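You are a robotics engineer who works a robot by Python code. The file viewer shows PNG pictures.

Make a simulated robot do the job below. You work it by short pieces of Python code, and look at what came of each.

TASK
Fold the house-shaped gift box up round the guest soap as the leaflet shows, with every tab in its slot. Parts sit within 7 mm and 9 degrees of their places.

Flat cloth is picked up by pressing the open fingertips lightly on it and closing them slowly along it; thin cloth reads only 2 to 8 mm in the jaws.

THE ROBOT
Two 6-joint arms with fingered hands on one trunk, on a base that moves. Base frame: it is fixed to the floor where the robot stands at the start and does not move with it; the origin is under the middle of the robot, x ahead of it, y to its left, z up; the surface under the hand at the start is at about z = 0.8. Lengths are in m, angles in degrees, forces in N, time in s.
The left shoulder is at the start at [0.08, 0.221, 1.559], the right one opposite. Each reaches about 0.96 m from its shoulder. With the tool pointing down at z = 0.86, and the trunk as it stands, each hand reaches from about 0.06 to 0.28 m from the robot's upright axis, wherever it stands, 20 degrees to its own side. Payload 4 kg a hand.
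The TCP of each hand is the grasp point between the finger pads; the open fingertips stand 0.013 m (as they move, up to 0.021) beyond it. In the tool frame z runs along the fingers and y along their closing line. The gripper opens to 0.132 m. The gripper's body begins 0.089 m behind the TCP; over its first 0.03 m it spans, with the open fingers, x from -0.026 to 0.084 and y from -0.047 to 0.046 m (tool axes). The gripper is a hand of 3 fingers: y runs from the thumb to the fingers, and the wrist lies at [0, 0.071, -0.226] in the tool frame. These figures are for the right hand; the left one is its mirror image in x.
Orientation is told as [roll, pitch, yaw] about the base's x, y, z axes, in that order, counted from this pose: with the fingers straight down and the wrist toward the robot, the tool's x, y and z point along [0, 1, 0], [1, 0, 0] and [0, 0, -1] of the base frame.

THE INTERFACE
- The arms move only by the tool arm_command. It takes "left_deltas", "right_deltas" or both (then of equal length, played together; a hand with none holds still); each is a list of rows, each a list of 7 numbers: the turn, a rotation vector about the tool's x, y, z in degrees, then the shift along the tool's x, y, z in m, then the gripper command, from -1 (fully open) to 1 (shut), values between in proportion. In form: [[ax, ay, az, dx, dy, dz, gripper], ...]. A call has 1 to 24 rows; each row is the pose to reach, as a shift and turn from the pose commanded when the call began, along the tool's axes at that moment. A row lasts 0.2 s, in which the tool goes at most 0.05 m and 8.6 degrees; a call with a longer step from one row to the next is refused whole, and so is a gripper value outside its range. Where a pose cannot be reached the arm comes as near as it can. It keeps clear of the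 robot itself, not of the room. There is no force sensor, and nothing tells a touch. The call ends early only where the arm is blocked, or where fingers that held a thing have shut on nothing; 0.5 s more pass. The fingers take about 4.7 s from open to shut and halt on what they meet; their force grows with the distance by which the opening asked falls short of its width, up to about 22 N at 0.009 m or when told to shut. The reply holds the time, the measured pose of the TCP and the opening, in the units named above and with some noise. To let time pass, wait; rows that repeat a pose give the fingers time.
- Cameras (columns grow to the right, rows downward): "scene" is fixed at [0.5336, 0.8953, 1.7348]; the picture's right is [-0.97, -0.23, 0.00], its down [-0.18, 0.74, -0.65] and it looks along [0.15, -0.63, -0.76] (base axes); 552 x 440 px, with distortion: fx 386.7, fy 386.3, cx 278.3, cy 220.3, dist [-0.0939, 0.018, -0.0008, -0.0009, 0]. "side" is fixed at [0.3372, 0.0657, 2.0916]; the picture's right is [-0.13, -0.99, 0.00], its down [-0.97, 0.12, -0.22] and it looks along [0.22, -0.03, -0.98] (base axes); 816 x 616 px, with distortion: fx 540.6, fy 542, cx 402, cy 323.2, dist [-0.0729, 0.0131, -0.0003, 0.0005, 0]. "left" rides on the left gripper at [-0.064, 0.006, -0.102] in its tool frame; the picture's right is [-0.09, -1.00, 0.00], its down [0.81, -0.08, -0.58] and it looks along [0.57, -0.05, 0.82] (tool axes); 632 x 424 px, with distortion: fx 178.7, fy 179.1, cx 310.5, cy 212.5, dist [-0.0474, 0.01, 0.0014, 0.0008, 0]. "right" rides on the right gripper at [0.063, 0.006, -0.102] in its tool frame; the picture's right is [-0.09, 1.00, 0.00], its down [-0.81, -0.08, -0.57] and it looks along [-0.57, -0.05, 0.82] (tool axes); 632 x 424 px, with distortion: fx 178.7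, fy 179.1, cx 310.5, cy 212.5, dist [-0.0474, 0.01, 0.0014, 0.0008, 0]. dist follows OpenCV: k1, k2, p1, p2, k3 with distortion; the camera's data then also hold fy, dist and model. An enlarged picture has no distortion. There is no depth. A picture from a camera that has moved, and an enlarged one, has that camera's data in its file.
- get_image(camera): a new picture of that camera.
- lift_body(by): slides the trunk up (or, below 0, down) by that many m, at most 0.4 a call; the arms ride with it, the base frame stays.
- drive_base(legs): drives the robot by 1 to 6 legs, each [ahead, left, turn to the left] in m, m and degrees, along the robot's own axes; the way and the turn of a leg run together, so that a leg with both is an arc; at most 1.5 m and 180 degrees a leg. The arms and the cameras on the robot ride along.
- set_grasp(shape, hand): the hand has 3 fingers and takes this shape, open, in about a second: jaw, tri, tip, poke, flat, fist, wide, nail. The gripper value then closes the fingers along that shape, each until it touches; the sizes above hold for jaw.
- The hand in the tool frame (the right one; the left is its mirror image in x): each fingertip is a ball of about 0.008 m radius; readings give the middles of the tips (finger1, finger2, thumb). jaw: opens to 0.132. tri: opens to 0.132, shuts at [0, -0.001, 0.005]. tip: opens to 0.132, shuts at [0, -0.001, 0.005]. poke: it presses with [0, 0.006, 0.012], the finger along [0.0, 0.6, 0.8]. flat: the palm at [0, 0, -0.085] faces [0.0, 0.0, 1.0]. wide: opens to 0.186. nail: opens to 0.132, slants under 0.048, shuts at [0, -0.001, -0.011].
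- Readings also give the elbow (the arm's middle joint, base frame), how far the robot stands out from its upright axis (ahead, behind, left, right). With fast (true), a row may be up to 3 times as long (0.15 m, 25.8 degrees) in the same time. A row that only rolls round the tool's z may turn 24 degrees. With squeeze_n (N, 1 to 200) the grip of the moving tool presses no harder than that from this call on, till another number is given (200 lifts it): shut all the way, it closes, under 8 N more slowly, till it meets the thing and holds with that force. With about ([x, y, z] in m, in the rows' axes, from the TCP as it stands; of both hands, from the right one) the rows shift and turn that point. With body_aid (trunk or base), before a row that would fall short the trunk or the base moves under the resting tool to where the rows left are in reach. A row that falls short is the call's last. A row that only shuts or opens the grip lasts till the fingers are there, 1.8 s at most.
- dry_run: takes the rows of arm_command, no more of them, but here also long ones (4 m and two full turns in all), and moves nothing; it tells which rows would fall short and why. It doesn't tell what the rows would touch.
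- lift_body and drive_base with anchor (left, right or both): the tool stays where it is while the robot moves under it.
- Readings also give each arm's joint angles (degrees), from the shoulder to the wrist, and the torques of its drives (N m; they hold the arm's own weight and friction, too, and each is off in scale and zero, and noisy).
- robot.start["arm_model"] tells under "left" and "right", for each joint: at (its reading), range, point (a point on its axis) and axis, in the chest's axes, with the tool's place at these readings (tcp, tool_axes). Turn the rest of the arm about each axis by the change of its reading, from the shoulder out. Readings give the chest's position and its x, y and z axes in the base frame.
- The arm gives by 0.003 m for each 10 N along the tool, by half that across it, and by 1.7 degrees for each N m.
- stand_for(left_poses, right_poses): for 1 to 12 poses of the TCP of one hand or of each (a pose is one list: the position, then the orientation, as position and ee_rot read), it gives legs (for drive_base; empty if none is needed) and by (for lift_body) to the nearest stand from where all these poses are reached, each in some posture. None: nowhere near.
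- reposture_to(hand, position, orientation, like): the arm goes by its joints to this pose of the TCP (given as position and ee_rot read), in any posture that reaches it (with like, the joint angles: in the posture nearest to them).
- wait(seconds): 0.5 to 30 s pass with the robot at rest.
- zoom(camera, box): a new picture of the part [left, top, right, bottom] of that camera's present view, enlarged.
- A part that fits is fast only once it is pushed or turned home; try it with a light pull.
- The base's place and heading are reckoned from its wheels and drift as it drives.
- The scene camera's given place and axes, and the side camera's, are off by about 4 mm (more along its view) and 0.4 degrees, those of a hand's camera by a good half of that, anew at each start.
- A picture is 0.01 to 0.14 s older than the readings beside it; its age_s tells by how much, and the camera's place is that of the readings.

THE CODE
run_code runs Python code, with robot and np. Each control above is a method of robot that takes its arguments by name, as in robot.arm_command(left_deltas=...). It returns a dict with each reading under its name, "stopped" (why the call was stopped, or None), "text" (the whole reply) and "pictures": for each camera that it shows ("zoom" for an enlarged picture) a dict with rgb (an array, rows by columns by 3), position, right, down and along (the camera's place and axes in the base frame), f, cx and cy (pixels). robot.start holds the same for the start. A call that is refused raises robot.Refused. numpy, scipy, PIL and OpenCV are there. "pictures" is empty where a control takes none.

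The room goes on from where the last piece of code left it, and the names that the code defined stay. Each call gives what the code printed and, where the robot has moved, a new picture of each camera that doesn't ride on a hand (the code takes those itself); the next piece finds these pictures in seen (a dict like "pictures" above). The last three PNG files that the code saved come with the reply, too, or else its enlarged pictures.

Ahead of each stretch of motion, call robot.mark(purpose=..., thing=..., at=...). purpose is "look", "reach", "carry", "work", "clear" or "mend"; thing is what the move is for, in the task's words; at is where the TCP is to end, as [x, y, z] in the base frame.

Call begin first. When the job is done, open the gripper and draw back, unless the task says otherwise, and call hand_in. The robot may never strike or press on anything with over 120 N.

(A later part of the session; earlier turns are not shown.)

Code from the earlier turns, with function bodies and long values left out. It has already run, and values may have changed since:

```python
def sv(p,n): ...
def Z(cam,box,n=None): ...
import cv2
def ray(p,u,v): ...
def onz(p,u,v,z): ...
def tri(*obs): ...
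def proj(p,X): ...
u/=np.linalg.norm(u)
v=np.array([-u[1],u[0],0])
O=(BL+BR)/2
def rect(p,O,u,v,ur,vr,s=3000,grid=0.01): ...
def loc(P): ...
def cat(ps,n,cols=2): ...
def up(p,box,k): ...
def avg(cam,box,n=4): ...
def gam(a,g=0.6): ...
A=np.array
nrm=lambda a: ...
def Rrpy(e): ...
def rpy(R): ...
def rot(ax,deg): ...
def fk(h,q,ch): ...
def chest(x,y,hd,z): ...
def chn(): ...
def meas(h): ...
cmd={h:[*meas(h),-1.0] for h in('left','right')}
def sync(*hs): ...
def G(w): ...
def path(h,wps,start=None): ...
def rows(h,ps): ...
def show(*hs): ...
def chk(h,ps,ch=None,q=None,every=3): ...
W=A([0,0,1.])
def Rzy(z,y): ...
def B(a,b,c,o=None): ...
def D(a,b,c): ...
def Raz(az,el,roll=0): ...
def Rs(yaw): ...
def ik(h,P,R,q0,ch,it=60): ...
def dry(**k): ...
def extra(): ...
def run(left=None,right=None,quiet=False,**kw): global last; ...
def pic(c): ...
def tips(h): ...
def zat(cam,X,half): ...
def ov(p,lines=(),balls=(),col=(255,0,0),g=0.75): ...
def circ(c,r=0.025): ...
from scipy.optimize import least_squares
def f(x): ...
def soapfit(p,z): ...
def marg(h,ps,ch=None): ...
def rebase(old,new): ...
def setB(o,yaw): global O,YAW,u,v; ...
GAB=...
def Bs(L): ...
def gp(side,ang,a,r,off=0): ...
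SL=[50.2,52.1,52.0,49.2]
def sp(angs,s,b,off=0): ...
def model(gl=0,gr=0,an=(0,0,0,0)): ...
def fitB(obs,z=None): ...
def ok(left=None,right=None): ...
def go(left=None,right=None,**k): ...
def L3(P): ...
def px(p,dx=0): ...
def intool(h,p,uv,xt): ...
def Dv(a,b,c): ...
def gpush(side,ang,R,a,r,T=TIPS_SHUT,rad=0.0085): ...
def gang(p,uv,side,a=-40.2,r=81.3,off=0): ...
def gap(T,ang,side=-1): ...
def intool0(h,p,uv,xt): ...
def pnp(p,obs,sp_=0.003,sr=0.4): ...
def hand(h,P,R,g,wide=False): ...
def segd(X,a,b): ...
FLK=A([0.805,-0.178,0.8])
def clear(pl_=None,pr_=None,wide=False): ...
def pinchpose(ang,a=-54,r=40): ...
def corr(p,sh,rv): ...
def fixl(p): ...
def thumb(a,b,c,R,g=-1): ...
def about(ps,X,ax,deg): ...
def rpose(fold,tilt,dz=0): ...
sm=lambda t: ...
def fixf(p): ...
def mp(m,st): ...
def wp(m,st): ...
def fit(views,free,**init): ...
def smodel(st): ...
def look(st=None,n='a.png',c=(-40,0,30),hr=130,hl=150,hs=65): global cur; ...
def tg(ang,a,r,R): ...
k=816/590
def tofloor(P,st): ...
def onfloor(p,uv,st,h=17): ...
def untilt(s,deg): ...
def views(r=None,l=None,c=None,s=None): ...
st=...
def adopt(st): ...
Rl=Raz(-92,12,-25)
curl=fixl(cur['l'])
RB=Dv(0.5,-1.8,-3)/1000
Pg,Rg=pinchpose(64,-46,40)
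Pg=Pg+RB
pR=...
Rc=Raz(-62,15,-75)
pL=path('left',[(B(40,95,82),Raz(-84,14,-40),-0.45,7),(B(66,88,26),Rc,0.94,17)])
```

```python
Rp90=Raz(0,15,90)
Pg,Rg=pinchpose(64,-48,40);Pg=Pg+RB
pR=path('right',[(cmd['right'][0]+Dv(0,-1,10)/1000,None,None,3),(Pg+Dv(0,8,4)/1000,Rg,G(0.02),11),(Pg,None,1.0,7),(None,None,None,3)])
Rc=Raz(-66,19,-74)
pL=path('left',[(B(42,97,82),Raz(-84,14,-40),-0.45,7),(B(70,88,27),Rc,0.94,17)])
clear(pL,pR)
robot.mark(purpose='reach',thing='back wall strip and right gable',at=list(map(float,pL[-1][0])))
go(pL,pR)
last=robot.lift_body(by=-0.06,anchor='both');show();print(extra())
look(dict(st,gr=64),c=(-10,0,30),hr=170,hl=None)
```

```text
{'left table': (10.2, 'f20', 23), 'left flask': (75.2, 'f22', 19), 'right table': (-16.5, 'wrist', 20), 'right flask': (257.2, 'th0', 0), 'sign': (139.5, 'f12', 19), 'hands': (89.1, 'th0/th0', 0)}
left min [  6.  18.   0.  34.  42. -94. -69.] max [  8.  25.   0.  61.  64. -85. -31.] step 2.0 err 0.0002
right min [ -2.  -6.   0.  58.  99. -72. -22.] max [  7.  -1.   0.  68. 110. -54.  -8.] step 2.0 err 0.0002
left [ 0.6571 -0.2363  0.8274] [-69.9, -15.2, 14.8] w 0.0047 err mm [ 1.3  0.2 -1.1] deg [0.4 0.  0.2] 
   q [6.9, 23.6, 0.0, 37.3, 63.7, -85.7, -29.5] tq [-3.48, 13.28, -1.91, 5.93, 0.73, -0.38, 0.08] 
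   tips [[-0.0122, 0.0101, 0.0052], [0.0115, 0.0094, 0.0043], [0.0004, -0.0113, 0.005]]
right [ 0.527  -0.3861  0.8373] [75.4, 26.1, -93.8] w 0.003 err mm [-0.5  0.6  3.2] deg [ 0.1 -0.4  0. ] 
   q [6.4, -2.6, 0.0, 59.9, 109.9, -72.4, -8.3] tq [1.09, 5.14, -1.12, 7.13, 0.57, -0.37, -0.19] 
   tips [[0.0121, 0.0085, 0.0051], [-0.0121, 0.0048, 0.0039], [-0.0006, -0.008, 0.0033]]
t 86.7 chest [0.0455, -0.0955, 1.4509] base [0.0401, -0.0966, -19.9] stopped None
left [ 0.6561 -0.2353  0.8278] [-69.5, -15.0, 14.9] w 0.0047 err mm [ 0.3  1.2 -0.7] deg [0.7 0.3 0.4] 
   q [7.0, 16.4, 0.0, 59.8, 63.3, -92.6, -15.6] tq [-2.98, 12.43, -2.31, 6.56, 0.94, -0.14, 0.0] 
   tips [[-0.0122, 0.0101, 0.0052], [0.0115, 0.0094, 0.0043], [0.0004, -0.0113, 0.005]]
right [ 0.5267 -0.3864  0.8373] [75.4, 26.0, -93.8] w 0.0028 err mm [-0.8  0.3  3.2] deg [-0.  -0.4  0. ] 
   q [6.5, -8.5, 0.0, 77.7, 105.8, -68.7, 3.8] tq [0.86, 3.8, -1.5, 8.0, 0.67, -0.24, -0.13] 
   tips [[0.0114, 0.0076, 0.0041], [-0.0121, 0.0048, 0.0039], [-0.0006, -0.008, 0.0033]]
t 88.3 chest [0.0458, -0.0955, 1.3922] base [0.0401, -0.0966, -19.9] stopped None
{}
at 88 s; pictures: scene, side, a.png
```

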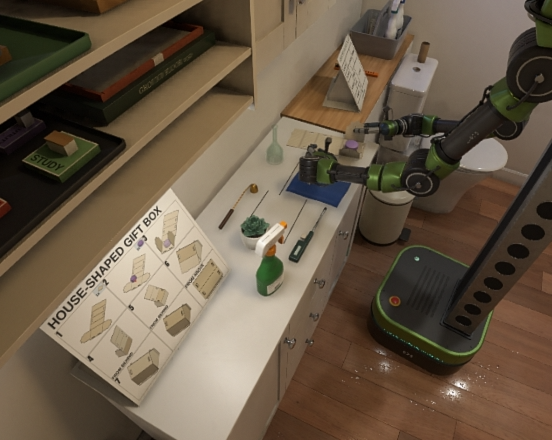

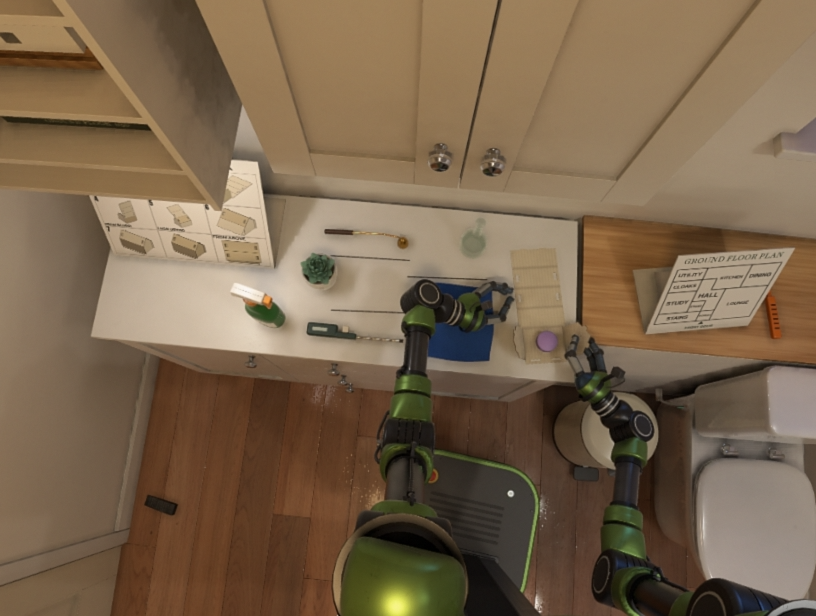

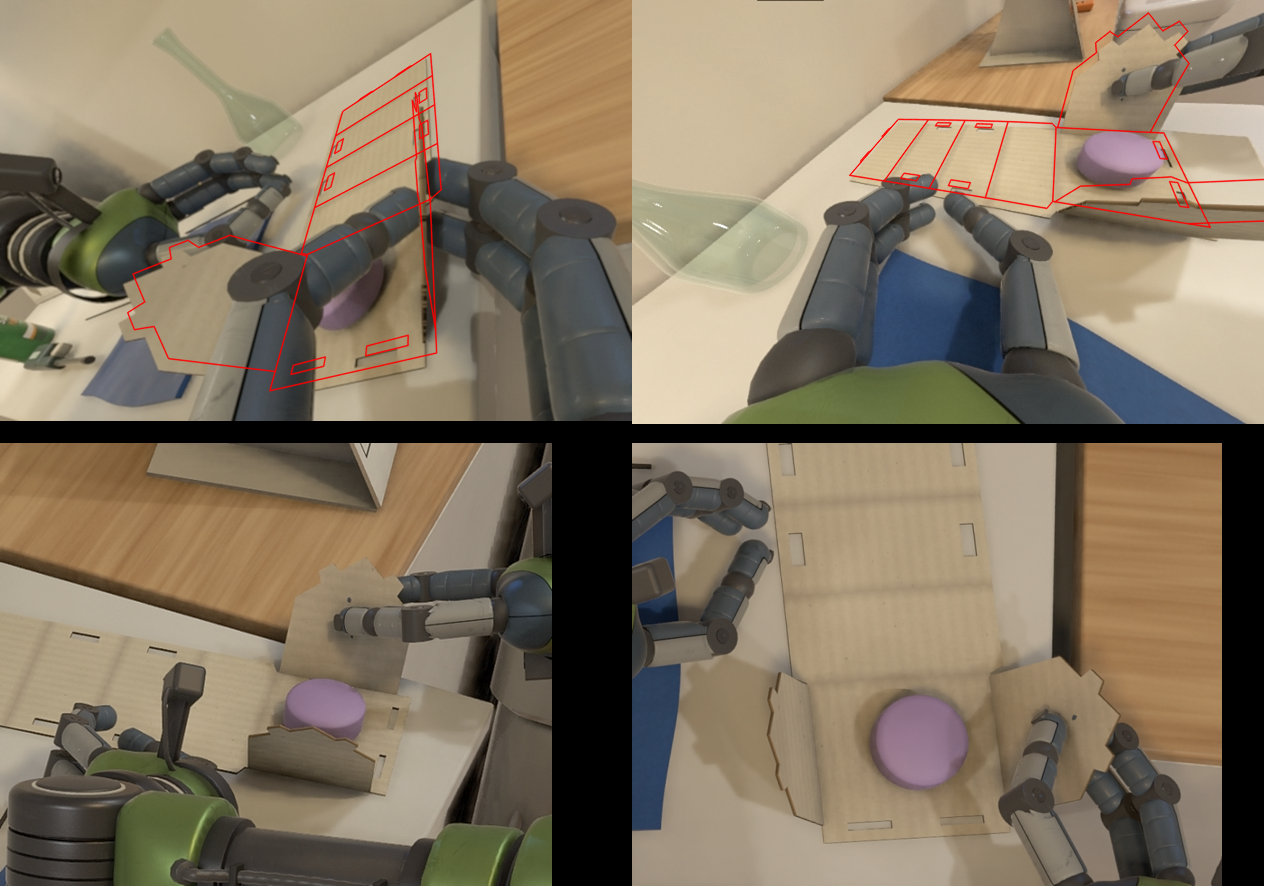

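```python
curl=fixl(cur['l'])
st=fit(views(r=[(('f',-88.4,-50.7),(426,366)),(('s',203.5,-58.3),(427,57)),(('gl',-78.8,49),(161,373)),(('gl',-40.2,81.3),(126,281))],
 l=[(('f',-88.4,50.7),(1217,239)),(('f',0,-50.7),(1062,131)),(('s',3.7,58.3),(1049,217)),(('s',203.5,58.3),(849,181))],
 s=[(('f',-88.4,50.7),(824,843)),(('f',0,50.7),(807,684)),(('f',0,-50.7),(991,674)),(('gl',-40.2,81.3),(770,735)),(('gr',-40.2,81.3),(1119,715)),(('gr',-1.5,49),(1060,656)),(('s',85.6,-51.6),(973,523)),(('s',85.6,51.6),(789,534))]),['du','dv','dw','yaw','gl','gr'],gl=61,gr=60)
adopt(st);print('soap',onfloor(cur['s'],((919-632)*k,(740-443)*k),st,11))
R0g=list(cmd['right'])
pR=[rpose(0,16*sm(i/9),-0.5*sm(i/9)) for i in range(1,10)]
pL=path('left',[(B(92,82,24),None,None,9)])
robot.mark(purpose='work',thing='gift box blank, tipped to raise the strip',at=list(map(float,pR[-1][0])))
clear(pL,pR);go(pL,pR)
stt=untilt(st,-16);look(stt,c=(-10,0,30),hr=170,hl=None)
```

```text
{'du': -3.4, 'dv': 6.3, 'dw': -0.8, 'yaw': -0.3, 'gl': 61.3, 'gr': 59.4}
res [ 0  0 -4  2  0  0  1 -1  0  0  0  0  0 -5  0  1  1  0  0  0 -1 -1  0  0  0  0  1  0  0  0  0  0]
cams [-0.6 -1.  -0.1  0.1  0.1 -0.   0.6  1.1  0.1  0.1  0.1  0.   0.  -0.1 -0.   0.  -0.1  0. ]
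[ 0.5769 -0.3129  0.8015] -4.269604318355404
soap [-38.2963  -4.3056  11.    ]
{'left table': (7.2, 'f20', 8), 'left flask': (61.5, 'f22', 8), 'right table': (-66.9, 'wrist', 8), 'right flask': (293.8, 'th0', 0), 'sign': (139.8, 'f12', 0), 'hands': (161.4, 'th1/th0', 0)}
left min [  7.  18.   0.  51.  63. -92. -20.] max [  7.  21.   0.  57.  64. -91. -17.] step 3.0 err 0.0001
right min [  7.  -7.   0.  62. 106. -81. -19.] max [  7.  -4.   0.  76. 117. -69.   3.] step 4.0 err 0.0002
left [ 0.6757 -0.2381  0.8235] [-69.7, -15.1, 14.8] w 0.0047 err mm [ 1.  -0.1 -2. ] deg [0.6 0.2 0.3] 
   q [7.2, 20.6, 0.0, 52.7, 63.2, -91.6, -18.3] tq [-3.12, 13.86, -1.75, 6.31, 0.79, -0.14, 0.11] 
   tips [[-0.0122, 0.0101, 0.0052], [0.0115, 0.0094, 0.0043], [0.0004, -0.0113, 0.005]]
right [ 0.5163 -0.3834  0.8479] [92.6, 25.1, -86.4] w 0.0028 err mm [0.  2.4 3.3] deg [ 0.2  0.1 -0. ] 
   q [7.0, -5.0, 0.0, 64.6, 117.2, -80.6, -18.3] tq [1.14, 5.02, -1.89, 7.46, 0.71, -0.48, -0.18] 
   tips [[0.0114, 0.0076, 0.0041], [-0.0121, 0.0048, 0.0039], [-0.0006, -0.008, 0.0033]]
t 90.5 chest [0.0461, -0.0955, 1.3921] base [0.0401, -0.0966, -19.9] stopped None
at 91 s; pictures: scene, side, a.png
```

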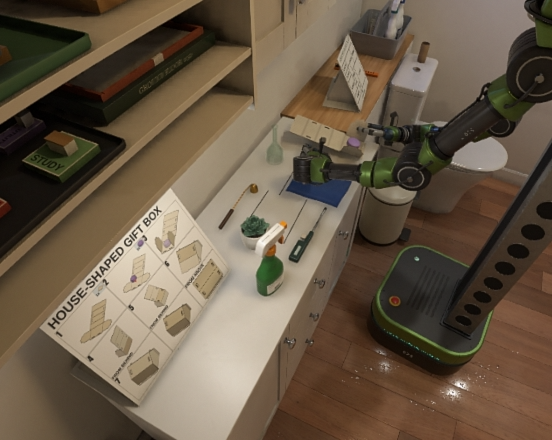

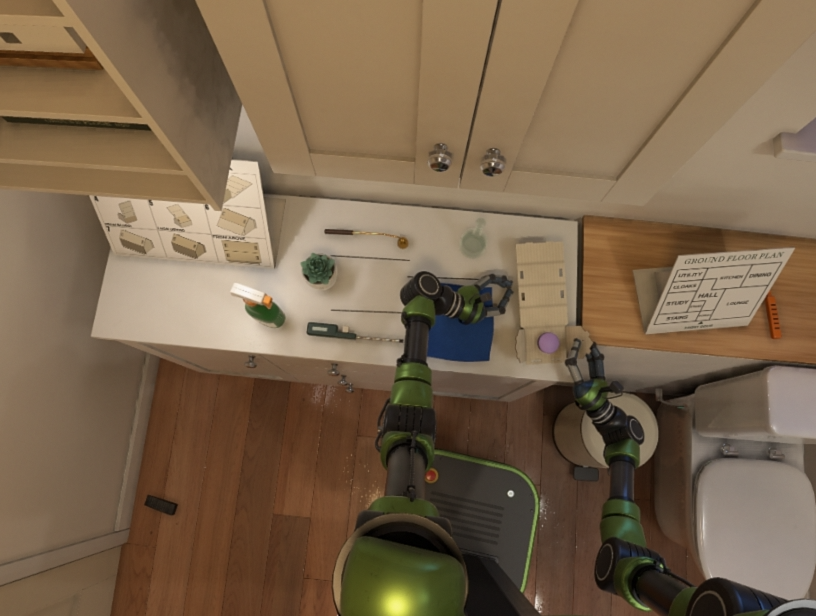

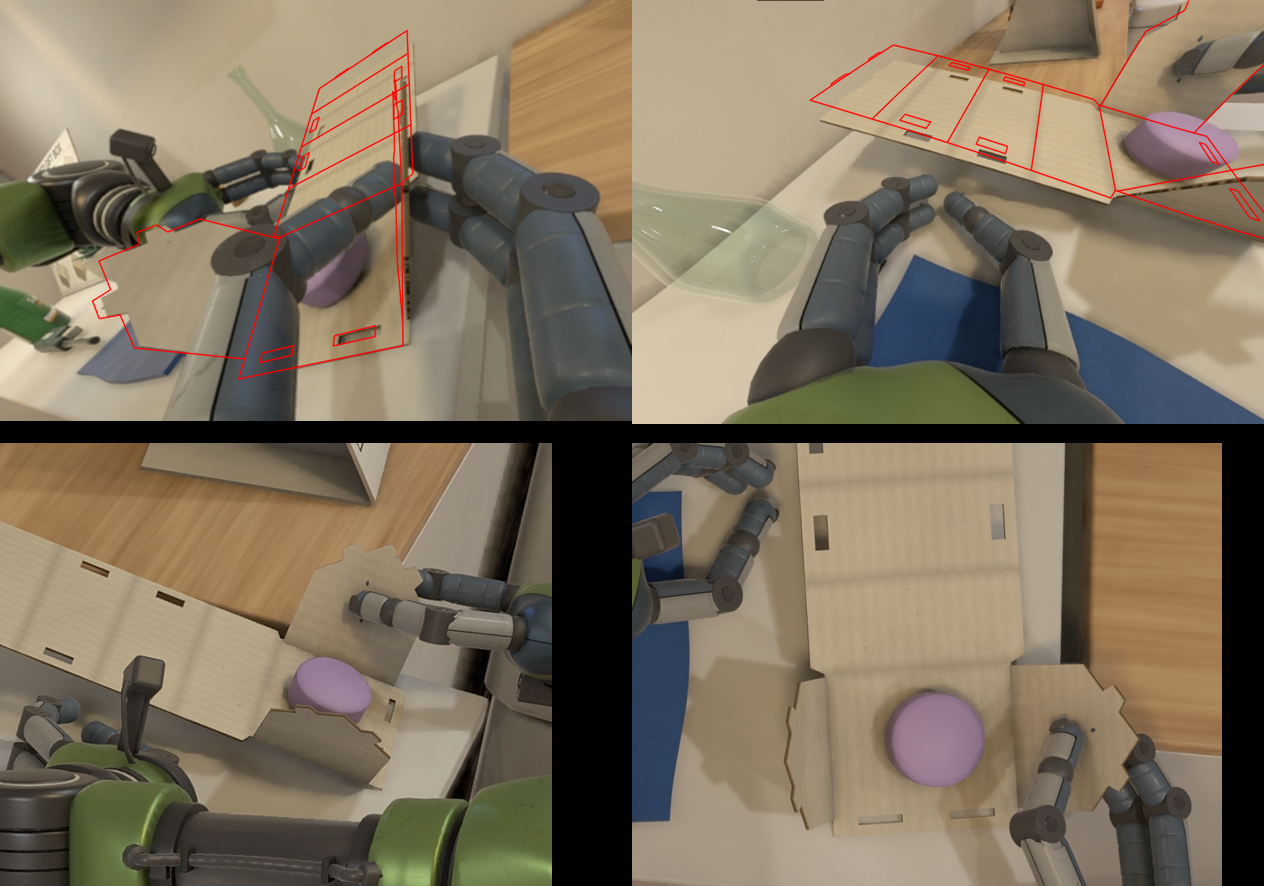

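```python
Rc=Raz(-72,20,-67)
pR=[rpose(0,16+2.5*sm(i/3),-0.5) for i in range(1,4)]
pL=path('left',[(B(89,70,21.5),Rc,None,3),(B(87,41,21.5),None,None,4)])
robot.mark(purpose='reach',thing='back wall strip',at=list(map(float,pL[-1][0])))
clear(pL,pR);go(pL,pR);print(L3(tips('left')))
a1=zat('left',meas('left')[0],170)
cat([gam(a1['rgb'],.75),gam(zat('side',B(30,20,20),70)['rgb'],.75)],'a.png')
```

```text
{'left table': (6.1, 'f20', 1), 'left flask': (61.1, 'f22', 0), 'right table': (-74.8, 'wrist', 2), 'right flask': (303.3, 'th0', 0), 'sign': (144.2, 'f12', 0), 'hands': (150.3, 'th1/th0', 6)}
left min [  3.  23.   0.  44.  57. -93. -28.] max [  7.  27.   0.  49.  61. -90. -22.] step 4.0 err 0.0001
right min [  7.  -4.   0.  60. 117. -84. -22.] max [  7.  -3.   0.  62. 118. -82. -20.] step 3.0 err 0.0002
left [ 0.6678 -0.2792  0.8219] [-67.7, -21.3, 5.4] w 0.0047 err mm [ 1.1 -0.7 -1.1] deg [0.7 0.3 0.2] 
   q [2.6, 25.7, 0.0, 46.3, 57.7, -90.8, -25.0] tq [-3.82, 15.7, -2.14, 6.25, 0.89, -0.1, -0.01] 
   tips [[-0.0122, 0.0101, 0.0052], [0.0115, 0.0094, 0.0043], [0.0004, -0.0113, 0.005]]
right [ 0.5136 -0.385   0.847 ] [95.4, 24.5, -85.2] w 0.0033 err mm [-0.7  0.7  1. ] deg [0. 0. 0.] 
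   q [7.1, -4.1, 0.0, 61.9, 118.4, -83.0, -21.7] tq [1.05, 4.26, -1.38, 8.1, 0.59, -0.32, -0.2] 
   tips [[0.0114, 0.0076, 0.0041], [-0.0121, 0.0048, 0.0039], [-0.0006, -0.008, 0.0033]]
t 92.4 chest [0.0461, -0.0958, 1.3921] base [0.0401, -0.0966, -19.9] stopped None
[[ 95.7  32.1  32.7]
 [101.1  43.   12.4]
 [ 79.4  34.4  14.2]]
at 92 s; pictures: scene, side, a.png
```

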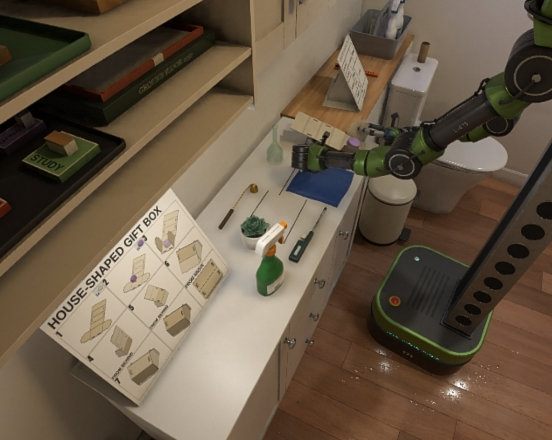

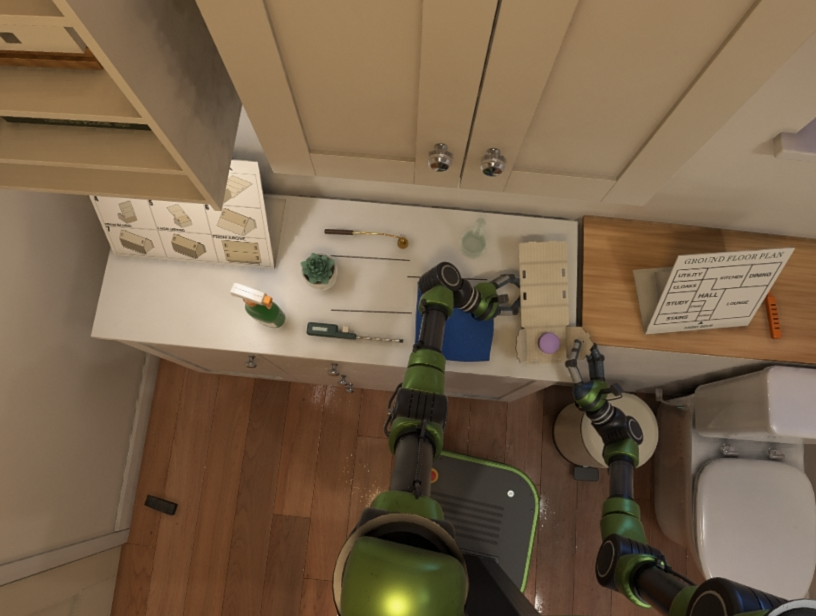

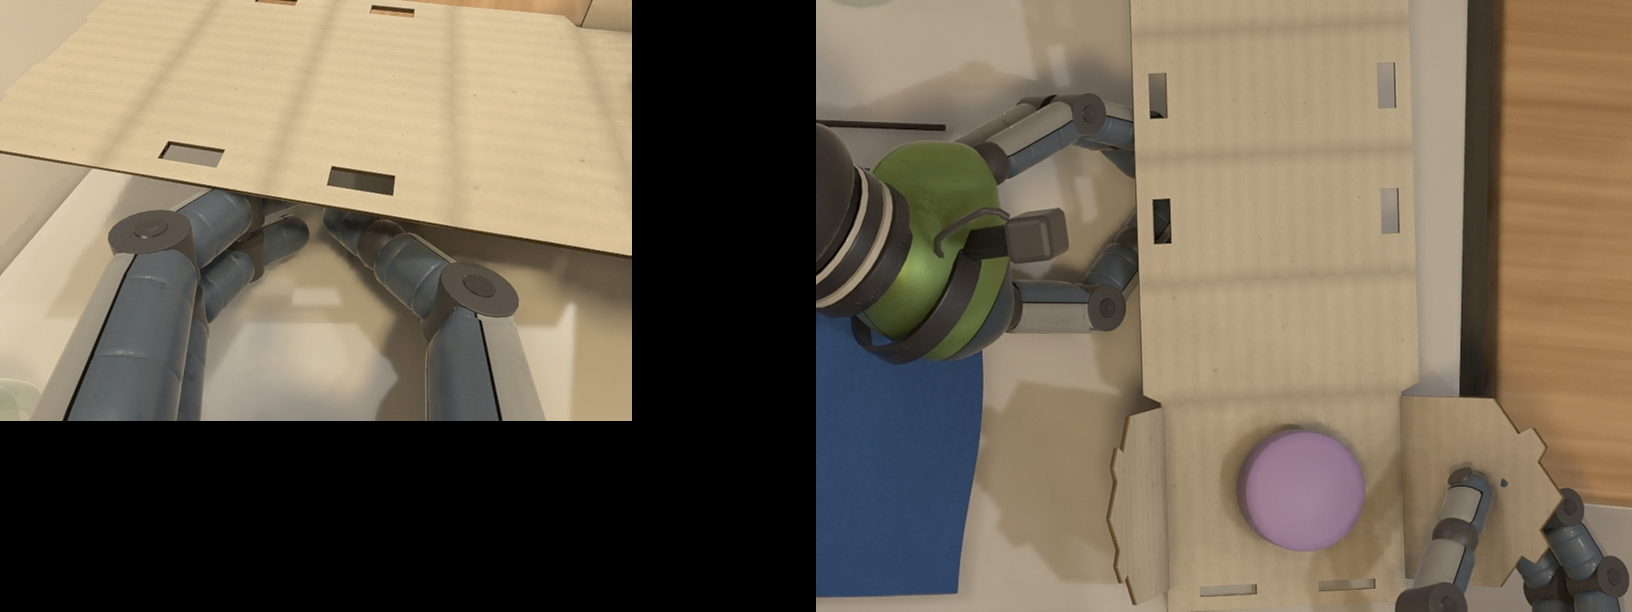

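```python
pR=[rpose(0,18.5-4*sm(i/3),-0.5) for i in range(1,4)]
Rq=Raz(-2,6,92);gq=G(0.064)
pR+=path('right',[(pR[-1][0]+Dv(0,3,1)/1000,None,G(0.014),3),(thumb(-48,-7,49,Rq,gq)+RB,Rq,gq,9)],start=pR[-1])
for p in pR[::2]: print(L3(hand('right',*p)[1][[0,15,30]]).ravel())
robot.mark(purpose='reach',thing='guest soap, to hold the floor down',at=list(map(float,pR[-1][0])))
clear(None,pR);go(right=pR);print(L3(tips('right')))
look(None,c=(-10,0,30),hr=170,hl=None)
```

```text
[-53.3 -69.1  47.7 -50.2 -89.3  51.6 -49.9 -79.2  29.8]
[-50.8 -69.1  45.9 -47.4 -89.3  49.5 -48.3 -79.2  27.8]
[-51.3 -63.2  48.5 -46.9 -91.8  48.3 -47.8 -81.7  26.5]
[-51.6 -55.5  50.5 -46.6 -93.5  47.5 -47.5 -84.4  25.4]
[-51.1 -45.7  51.  -46.6 -94.5  48.1 -47.9 -87.4  25.2]
[-50.3 -34.5  50.4 -47.  -94.4  49.5 -48.6 -89.3  26.1]
[-49.1 -22.1  48.8 -47.6 -93.   51.8 -49.6 -89.9  28.1]
[-47.5  -8.8  46.  -48.4 -90.2  55.  -50.9 -89.3  31.2]
{'right table': (-71.5, 'wrist', 0), 'right flask': (264.2, 'th0', 14), 'sign': (143.2, 'f12', 4), 'hands': (99.7, 'th2/th0', 14)}
right min [ -3. -13.   0.  61. 102. -83. -21.] max [  7.  -3.   0.  84. 118. -52. -17.] step 3.0 err 0.0001
right [ 0.5199 -0.3574  0.8501] [84.0, 2.1, -96.6] w 0.0634 err mm [-0.4  0.6  3.6] deg [ 0.1 -0.  -0.1] 
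   q [-3.4, -14.4, 0.0, 85.4, 101.6, -51.6, -16.5] tq [0.83, 2.55, -1.93, 9.83, 0.65, -0.17, -0.13] 
   tips [[0.0125, 0.0402, 0.0049], [-0.0119, 0.0395, 0.0046], [0.0001, -0.041, 0.0043]]
t 96.0 chest [0.046, -0.0955, 1.3921] base [0.0401, -0.0966, -19.9] stopped None
[[-49.  -89.4  59. ]
 [-51.8 -87.7  34.8]
 [-47.5  -7.8  49.8]]
at 96 s; pictures: scene, side, a.png
```

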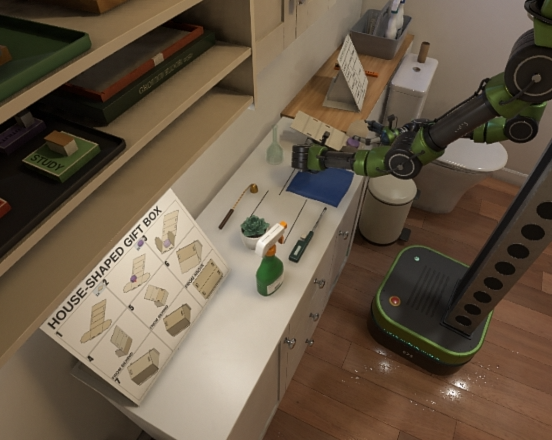

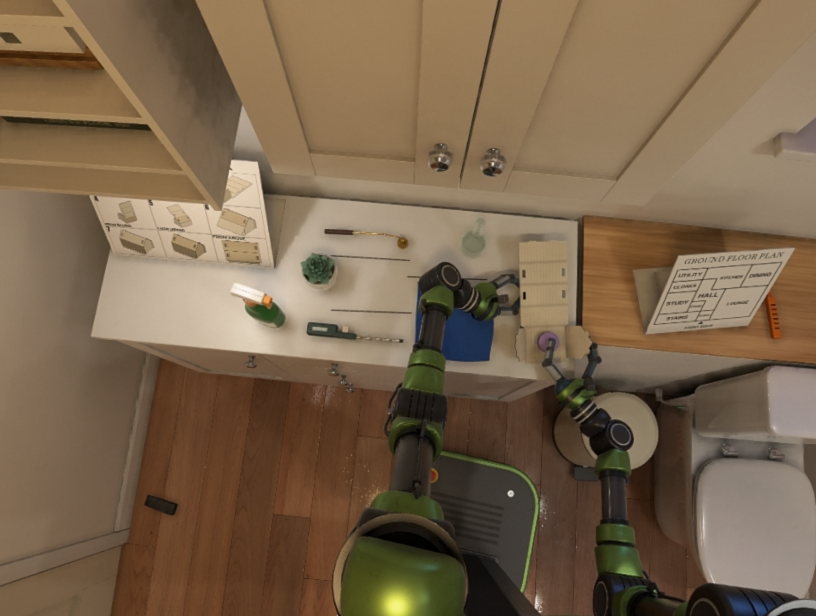

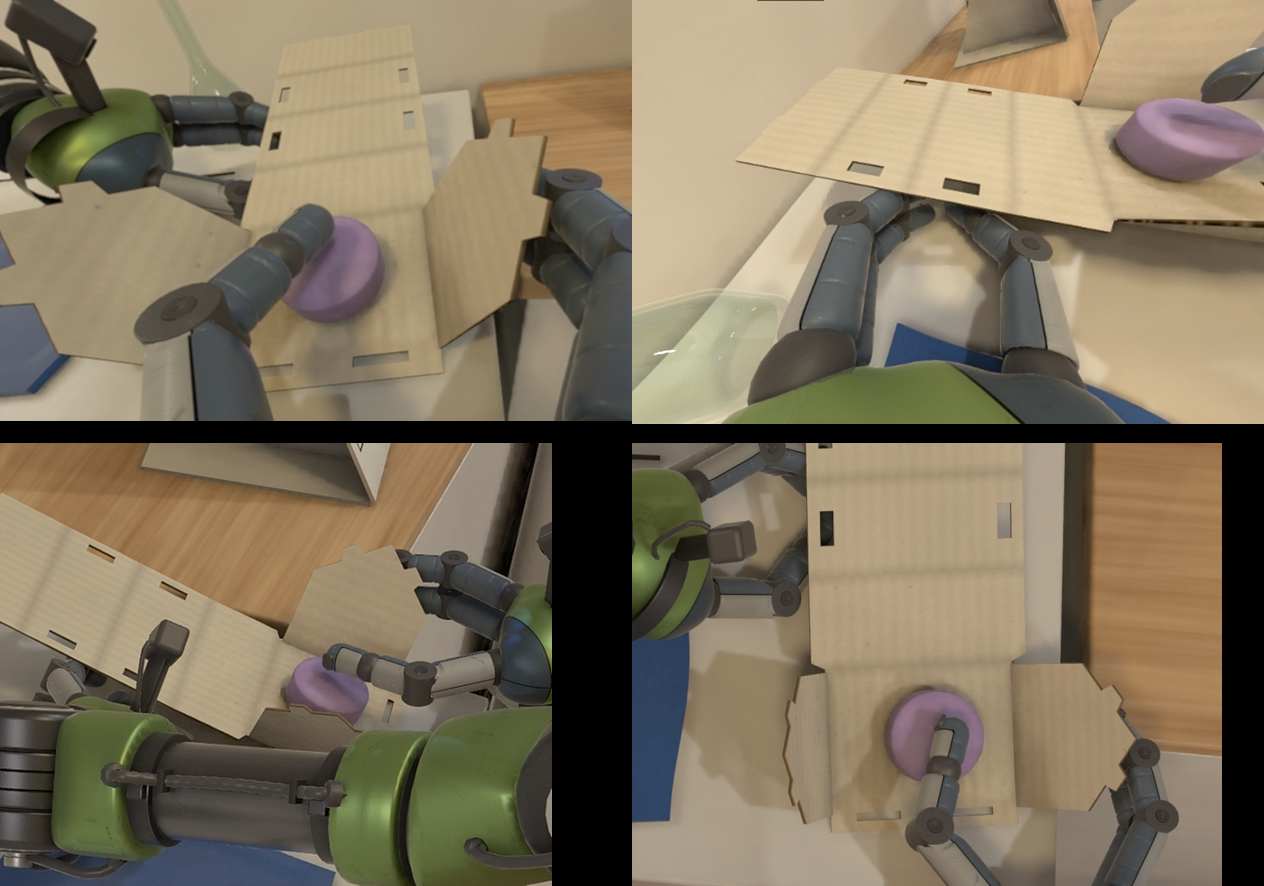

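```python
Rq=Raz(-2,11,90)
pR=path('right',[(thumb(-47,-7.5,36,Rq,gq),Rq,gq,3),(thumb(-41,-7.5,19.5,Rq,gq),Rq,gq,5)])
robot.mark(purpose='work',thing='hold the floor down through the soap',at=list(map(float,pR[-1][0])))
go(right=pR);show('left');print(L3(tips('right')));look(None,c=(-10,0,25),hr=170,hl=None)
```

```text
right min [ -4. -14.   0.  82.  94. -51. -14.] max [ -3. -12.   0.  87.  99. -50.  -8.] step 3.0 err 0.0001
right [ 0.5259 -0.3536  0.8286] [79.6, 0.9, -95.9] w 0.0626 err mm [-1.2  3.6  6.8] deg [ 0.8 -0.7  0.4] 
   q [-4.0, -12.8, 0.0, 83.7, 96.5, -50.5, -11.5] tq [0.35, 0.69, -1.64, -0.5, -1.14, 0.52, 0.47] 
   tips [[0.0125, 0.0402, 0.0049], [-0.0119, 0.0395, 0.0046], [0.0001, -0.0408, 0.0044]]
t 98.2 chest [0.0428, -0.0934, 1.3906] base [0.0401, -0.0966, -19.9] stopped None
left [ 0.6674 -0.2795  0.8218] [-67.7, -21.5, 5.4] w 0.0036 err mm [ 0.7 -1.  -1.2] deg [0.7 0.1 0.2] 
   q [2.6, 26.0, 0.0, 45.8, 57.7, -90.7, -25.3] tq [-4.1, 15.0, -2.13, 6.71, 1.04, -0.53, 0.03] 
   tips [[-0.0122, 0.0101, 0.0052], [0.0115, 0.0094, 0.0043], [0.0004, -0.0113, 0.005]]
t 98.2 chest [0.0428, -0.0934, 1.3906] base [0.0401, -0.0966, -19.9] stopped None
[[-41.9 -84.9  37.9]
 [-46.5 -83.7  13.9]
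 [-42.3  -3.7  27. ]]
at 98 s; pictures: scene, side, a.png
```

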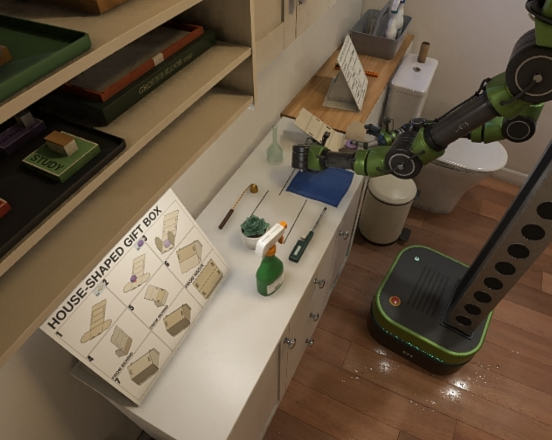

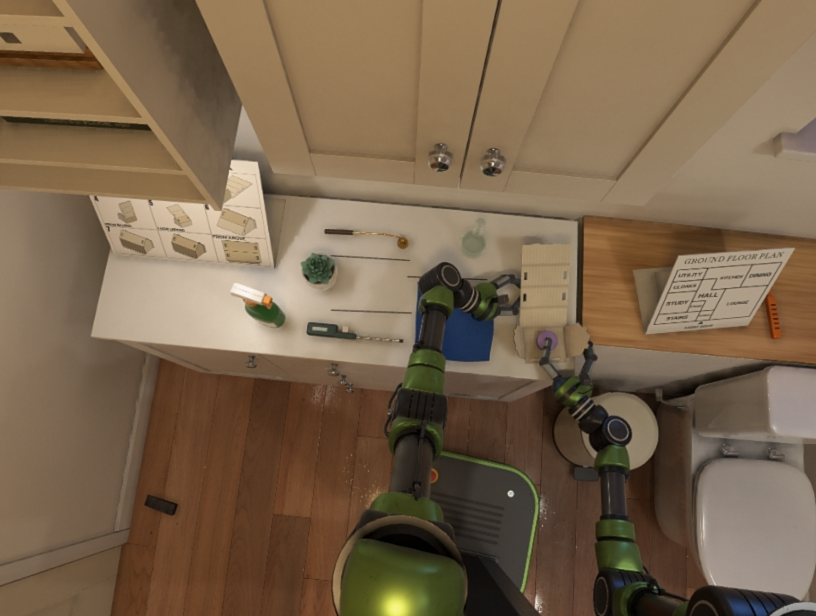

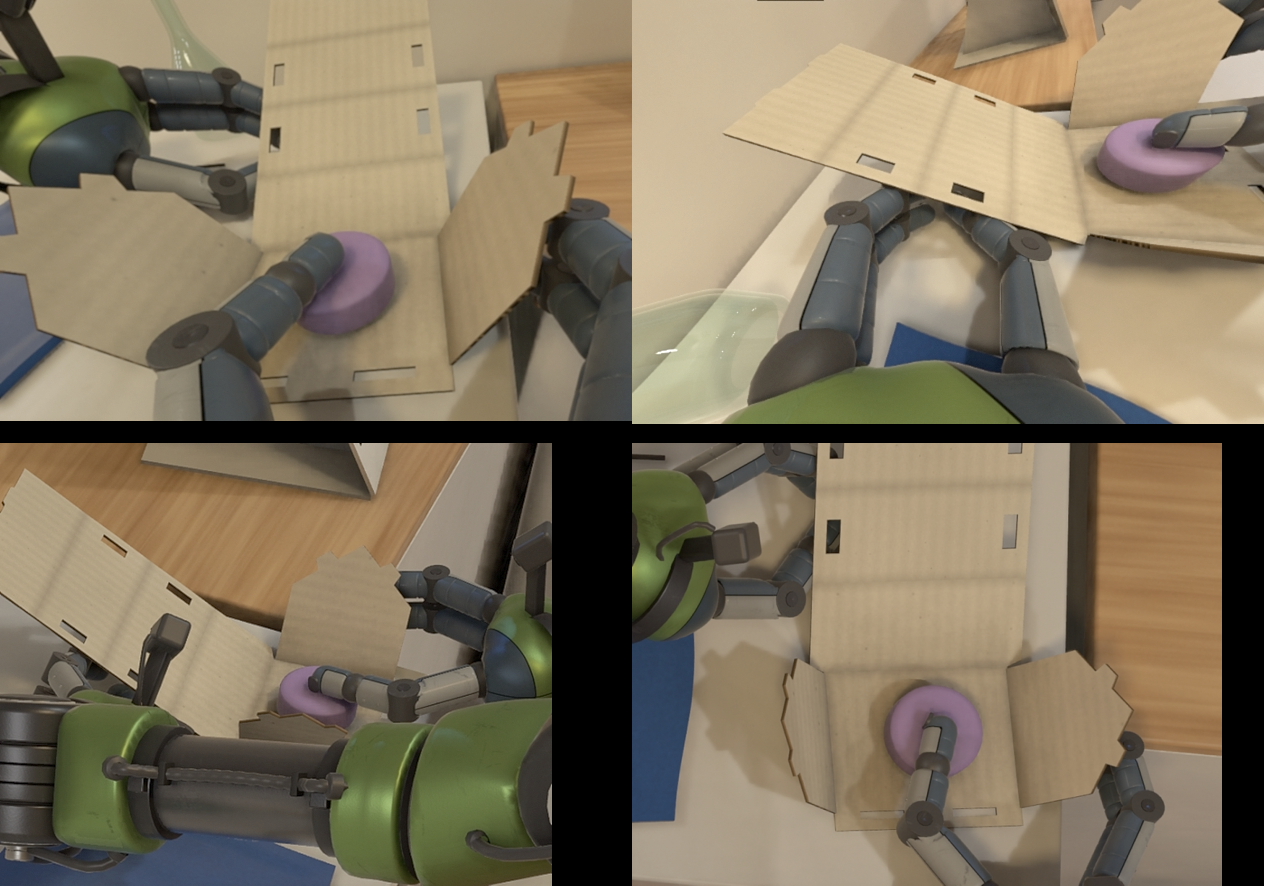

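```python
curl=fixl(cur['l'])
st=fit(views(r=[(('f',-88.4,-50.7),(454,389)),(('f',0,-50.7),(438,236)),(('f',0,50.7),(262,247)),(('gl',-78.8,49),(38,330)),(('gl',-40.2,81.3),(9,189)),(('s',85.6,51.6),(271,128)),(('s',137.8,51.6),(275,64)),(('s',137.8,-51.6),(422,44)),(('gr',-40.2,81.3),(562,124)),(('f',-78,-36.7),(414,366))],
 l=[(('f',0,-50.7),(1069,129)),(('s',3.7,58.3),(1084,244)),(('s',203.5,58.3),(724,132)),(('s',203.5,-58.3),(838,44)),(('s',67,44.2),(984,190)),(('s',137.8,44.2),(864,153)),(('gr',-1.5,49),(1078,60))],
 s=[(('f',-88.4,50.7),(835,831)),(('f',-88.4,-50.7),(1021,825)),(('f',0,50.7),(826,673)),(('f',0,-50.7),(1009,667)),(('gl',-40.2,81.3),(782,719)),(('gr',-40.2,81.3),(1131,710)),(('gr',-1.5,49),(1074,651)),(('s',85.6,-51.6),(1018,514)),(('s',85.6,51.6),(827,520))]),['du','dv','dw','yaw','gl','gr','a0','a1'],gl=61,gr=60,a0=26)
adopt(st);print('soap',onfloor(cur['s'],((935-632)*k,(732-443)*k),st,11))
print(L3(tips('left')),L3(tips('right')),'flask',L3(FLK))
```

```text
{'du': -0.1, 'dv': -2.5, 'dw': -1.7, 'yaw': -1.5, 'gl': 60.4, 'gr': 60.9, 'a0': 28.4, 'a1': 1.2}
res [-3  0  0  0  0  0  4  0  0  1 -1 -1  0  0 -1  2  0 -1  1  5  1 -1  0 -1  0  0 -1  0  0  1  0 -1  0  0  1  0  2  1 -4 -2 -3 -1  0  3  0  1  2 -1  0
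  0  0  0]
cams [-0.3 -1.5 -1.2  0.2 -0.1 -0.   0.8  1.   0.5 -0.   0.3 -0.1 -0.4  0.2  0.5 -0.   0.   0.2]
[ 0.5766 -0.3154  0.8015] -5.746021931806714
soap [-38.648   -4.1789  11.    ]
[[94.4 36.7 32.7]
 [99.6 47.7 12.3]
 [78.1 38.5 14. ]] [[-39.7 -83.5  37.9]
 [-44.4 -82.4  13.9]
 [-42.2  -2.3  27. ]] flask [213.5 159.6  -1.5]
at 98 s; pictures: none, as the robot has not moved
```

```python
def two(F,T,zu):
    """left hand pose from finger1 ball F, thumb ball T (blank mm) and the u-part of tool z"""
    F=A(F,float);T=A(T,float);d=F-T;L=np.linalg.norm(d);h=np.sqrt(max(L*L-145,1))/2
    dt=nrm([-12,2*h,1]);dn=nrm(d)
    e1=nrm(A([0,0,1.])-dt*dt[2]);Mt=np.c_[dt,e1,np.cross(dt,e1)]
    b1=nrm(A([0,-1.,0])+dn*dn[1])
    def Rf(t): b=rot(dn,t)@b1; return np.c_[dn,b,np.cross(dn,b)]@Mt.T
    t=least_squares(lambda t:[Rf(t[0])[0,2]-zu],[0.]).x[0];R=Rf(t)
    return [B(*(T-R@A([0,-h,4]))),np.c_[u,v,W]@R,float(np.clip(1-2*(h-8.5)/66,-1,1))]
def f1pose(F,R,g): h=8.5+(1-g)/2*66; return [B(*F)-R@A([-12,h,5])/1000,R,g]
def polyd(X,o,e1,e2,poly):
    n=np.cross(e1,e2);d=X-o;a=np.c_[d@e1,d@e2];hh=d@n
    c=A(poly,np.float32).reshape(-1,1,2)
    ins=A([cv2.pointPolygonTest(c,(float(x),float(y)),True) for x,y in a])
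    return np.hypot(np.minimum(ins,0),hh)
def panels(s):
    an=[s[k] for k in('a0','a1','a2','a3')];cs=np.r_[0,np.cumsum(SL)];P={}
    for i,n in enumerate(('back','roof1','roof2','front')):
        o=A(sp(an,cs[i]+1e-6,0,0.8));e=nrm(A(sp(an,cs[i]+10,0,0.8))-o);P[n]=(o,e,A([0,1.,0]),[(0,-58.3),(SL[i]+2*(i==3),-58.3),(SL[i]+2*(i==3),58.3),(0,58.3)])
    for sd,n in((1,'gl'),(-1,'gr')):
        o=A(gp(sd,s[n],0,0,0.8));P[n]=(o,A([1.,0,0]),nrm(A(gp(sd,s[n],0,10,0.8))-o),GAB)
    return P
def cardgap(h,pose,s,lim=6):
    nm,X,r=hand(h,*pose);X=(X-O)@np.c_[u,v,W]*1000;out={}
    for n,p in panels(s).items():
        d=polyd(X,*p)-r*1000-0.8
        for j in np.where(d<lim)[0]: k=n+':'+nm[j]; out[k]=min(out.get(k,99),round(float(d[j])))
    return out
def desc(R):
    z=R[:,2]@np.c_[u,v,W];az=np.degrees(np.arctan2(z[1],z[0]));el=-np.degrees(np.arcsin(z[2]));y0=Raz(az,el)
    return np.round([az,el,np.degrees(np.arctan2(-R[:,1]@y0[:,0],R[:,1]@y0[:,1]))])
print(cardgap('left',[*meas('left'),0.94],st),cardgap('right',[*meas('right'),gq],st))
keys=[]
def F1(a0,a1,s,b=37): return sp([a0,a1,0,0],s,b,10)
for a0,s,R,g in[(40,98,Raz(-82,19,-58),0.94),(52,97,Raz(-95,21,-48),G(0.018)),(63,96,Raz(-102,27,-36),G(0.048))]:
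    keys.append((f1pose(F1(a0,0,s),R,g),dict(st,a0=a0,a1=0,gr=92)))
for a0,a1,s,T,zu,gl in[(69,0,95,(12,82,24),-0.2,61),(73,0,95,(-18,80,25),-0.25,61),(76,0,95,(-18,59,32),-0.1,92),(90,0,94,(-18,59,32),-0.05,92),(90,25,93,(-18,59,32),0,92),(90,50,92,(-18,59,32),0,92)]:
    keys.append((two(F1(a0,a1,s),T,zu),dict(st,a0=a0,a1=a1,gl=gl,gr=92)))
for p,s in keys: print(s['a0'],s['a1'],L3(p[0]),desc(p[1]),round((1-p[2])*66),'th',L3(hand('left',*p)[1][0]),cardgap('left',p,s))
ks=[p for p,s in keys];clear(ks);chk('left',ks,every=1);
Rk=[thumb(-42,-2.3,27,meas('right')[1],G(.039)),meas('right')[1],G(.039)];print(cardgap('right',Rk,keys[-1][1],20))
```

```text
{'back:th1': -2, 'back:th2': 5, 'roof1:th0': 5, 'roof1:th1': -2, 'roof1:f10': 3, 'roof1:f11': 3, 'roof2:f10': 0, 'roof2:f11': -2} {'gr:f10': 1, 'gr:f11': 5}
40 0 [77.6 46.4 42.1] [-82.  19. -58.] 4 th [69.1 43.2 35.5] {'back:th1': 5, 'roof1:th0': -1, 'roof1:th1': -2, 'roof1:f10': -1, 'roof1:f11': 3, 'roof2:f10': -4, 'roof2:f11': -6}
52 0 [63.7 49.4 52.8] [-95.  21. -48.] 18 th [50.8 51.  40.4] {'roof1:th0': 3, 'roof1:th1': 6, 'roof1:f10': 0, 'roof2:f10': -1, 'roof2:f11': -3}
63 0 [47.4 58.1 53.6] [-102.   27.  -36.] 48 th [30.4 70.3 28.3] {'roof1:f10': 0, 'roof2:f10': 0, 'roof2:f11': -1}
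69 0 [33.6 64.  53.6] [-103.   30.  -38.] 64 th [12. 82. 24.] {'roof1:f10': 0, 'roof2:f10': 1, 'roof2:f11': 1}
73 0 [14.9 63.2 53.8] [-106.   22.  -51.] 76 th [-18.  80.  25.] {'roof1:f10': 0, 'roof2:f10': 2, 'roof2:f11': 5, 'gl:th0': 3}
76 0 [11.8 53.1 57.6] [-96.  15. -50.] 62 th [-18.  59.  32.] {'roof1:f10': 0, 'roof1:f11': 6, 'roof2:f10': 2, 'roof2:f11': 5, 'gl:th0': -1}
90 0 [ 1.3 53.  61.2] [-93.  17. -34.] 53 th [-18.  59.  32.] {'roof1:f10': 0, 'roof2:f10': 3, 'roof2:f11': 6, 'gl:th0': -1}
90 25 [-7.8 52.9 62.3] [-90.  19. -18.] 48 th [-18.  59.  32.] {'roof1:f10': 0, 'roof2:f10': 4, 'gl:th0': -1}
90 50 [-15.8  52.4  59.6] [-90.  22.  -4.] 39 th [-18.  59.  32.] {'roof1:f10': 0, 'roof2:f10': 5, 'gl:th0': -1}
{'left table': (17.0, 'th0', 3), 'left flask': (31.2, 'wrist', 1), 'hands': (53.1, 'th0/th0', 8)}
0 [  3.  32.   0.  40.  50. -97. -40.] err 0.000 elb [0.41 0.02 1.09] wr [ 0.71  -0.074  0.953]
1 [   2.   37.    0.   36.   39. -101.  -55.] err 0.000 elb [0.43 0.01 1.11] wr [ 0.733 -0.092  0.979]
2 [  -0.   33.    0.   48.   28. -103.  -63.] err 0.000 elb [0.41 0.01 1.1 ] wr [ 0.722 -0.108  1.009]
3 [  -1.   30.    0.   54.   26. -108.  -60.] err 0.000 elb [0.4  0.01 1.09] wr [ 0.713 -0.111  1.016]
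4 [   1.   33.    0.   43.   35. -111.  -58.] err 0.000 elb [0.41 0.01 1.1 ] wr [ 0.719 -0.095  0.981]
5 [   2.   26.    0.   52.   45. -107.  -52.] err 0.000 elb [0.38 0.03 1.07] wr [ 0.688 -0.073  0.962]
6 [   1.   18.    0.   68.   40. -102.  -57.] err 0.000 elb [0.33 0.04 1.05] wr [ 0.652 -0.073  0.986]
7 [ -1.  12.   0.  79.  34. -94. -62.] err 0.000 elb [0.3  0.05 1.03] wr [ 0.615 -0.073  1.   ]
8 [ -3.   8.   0.  86.  28. -88. -70.] err 0.000 elb [0.27 0.05 1.03] wr [ 0.59  -0.079  1.01 ]
{'gr:f10': -1, 'gr:f11': 10, 'gr:f12': 19, 'gr:f20': -2, 'gr:f21': 9, 'gr:f22': 20}
at 98 s; pictures: none, as the robot has not moved
```

```python
TRc=cmd['right'][0]+cmd['right'][1]@A([0,-(0.0085+(1-gq)/2*0.066),0.004])
def rhold(w,roll,el=10):
    R=Raz(-1,el,roll);g=G(w);return thumb(*L3(TRc),R,g),R,g
pR=path('right',[(*rhold(0.042,82),12)])
pL=path('left',[(*ks[0],4),(*ks[1],4),(*ks[2],6)])
clear(pL,pR)
robot.mark(purpose='work',thing='right gable and back wall',at=list(map(float,pL[-1][0])))
go(pL,pR);print(L3(tips('left')),L3(tips('right')))
look(dict(st,a0=64,gr=92),c=(-10,0,40),hr=190,hl=None)
```

```text
{'left table': (12.9, 'f20', 0), 'left flask': (31.2, 'wrist', 7), 'right table': (-6.3, 'wrist', 0), 'right flask': (258.0, 'th0', 13), 'sign': (157.4, 'f21', 0), 'hands': (86.8, 'th0/th0', 11)}
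left min [  -0.   28.    0.   36.   28. -103.  -63.] max [  3.  37.   0.  48.  56. -92. -30.] step 4.0 err 0.0002
right min [ -7. -12.   0.  82.  90. -50. -12.] max [ -4. -12.   0.  84.  95. -46. -12.] step 2.0 err 0.0002
left [ 0.6312 -0.2632  0.8546] [-48.6, -45.3, -49.6] w 0.0461 err mm [ 1.6 -0.9 -0.5] deg [0.8 0.3 0.5] 
   q [-0.4, 31.7, 0.0, 50.7, 28.1, -104.5, -61.5] tq [-3.12, 16.63, -1.77, 6.69, 0.47, -0.26, 0.06] 
   tips [[-0.0116, 0.031, 0.0049], [0.0116, 0.0307, 0.0041], [0.0, -0.0328, 0.0037]]
right [ 0.5278 -0.3442  0.8346] [80.4, -7.3, -95.2] w 0.0398 err mm [-1.   1.8  8.9] deg [ 0.5 -0.5  0.2] 
   q [-7.0, -13.7, 0.0, 86.5, 90.0, -45.9, -12.1] tq [0.43, -1.2, -1.71, -0.23, -1.09, 0.12, 0.58] 
   tips [[0.0124, 0.0278, 0.0059], [-0.0121, 0.0295, 0.0046], [0.0001, -0.0289, 0.0041]]
t 102.6 chest [0.043, -0.0938, 1.3905] base [0.0401, -0.0966, -19.9] stopped None
[[54.1 36.8 79. ]
 [73.7 40.1 66.9]
 [31.8 70.2 28.1]] [[-37.6 -59.6  47.8]
 [-42.9 -64.4  24.3]
 [-41.9  -4.9  28.8]]
at 103 s; pictures: scene, side, a.png
```

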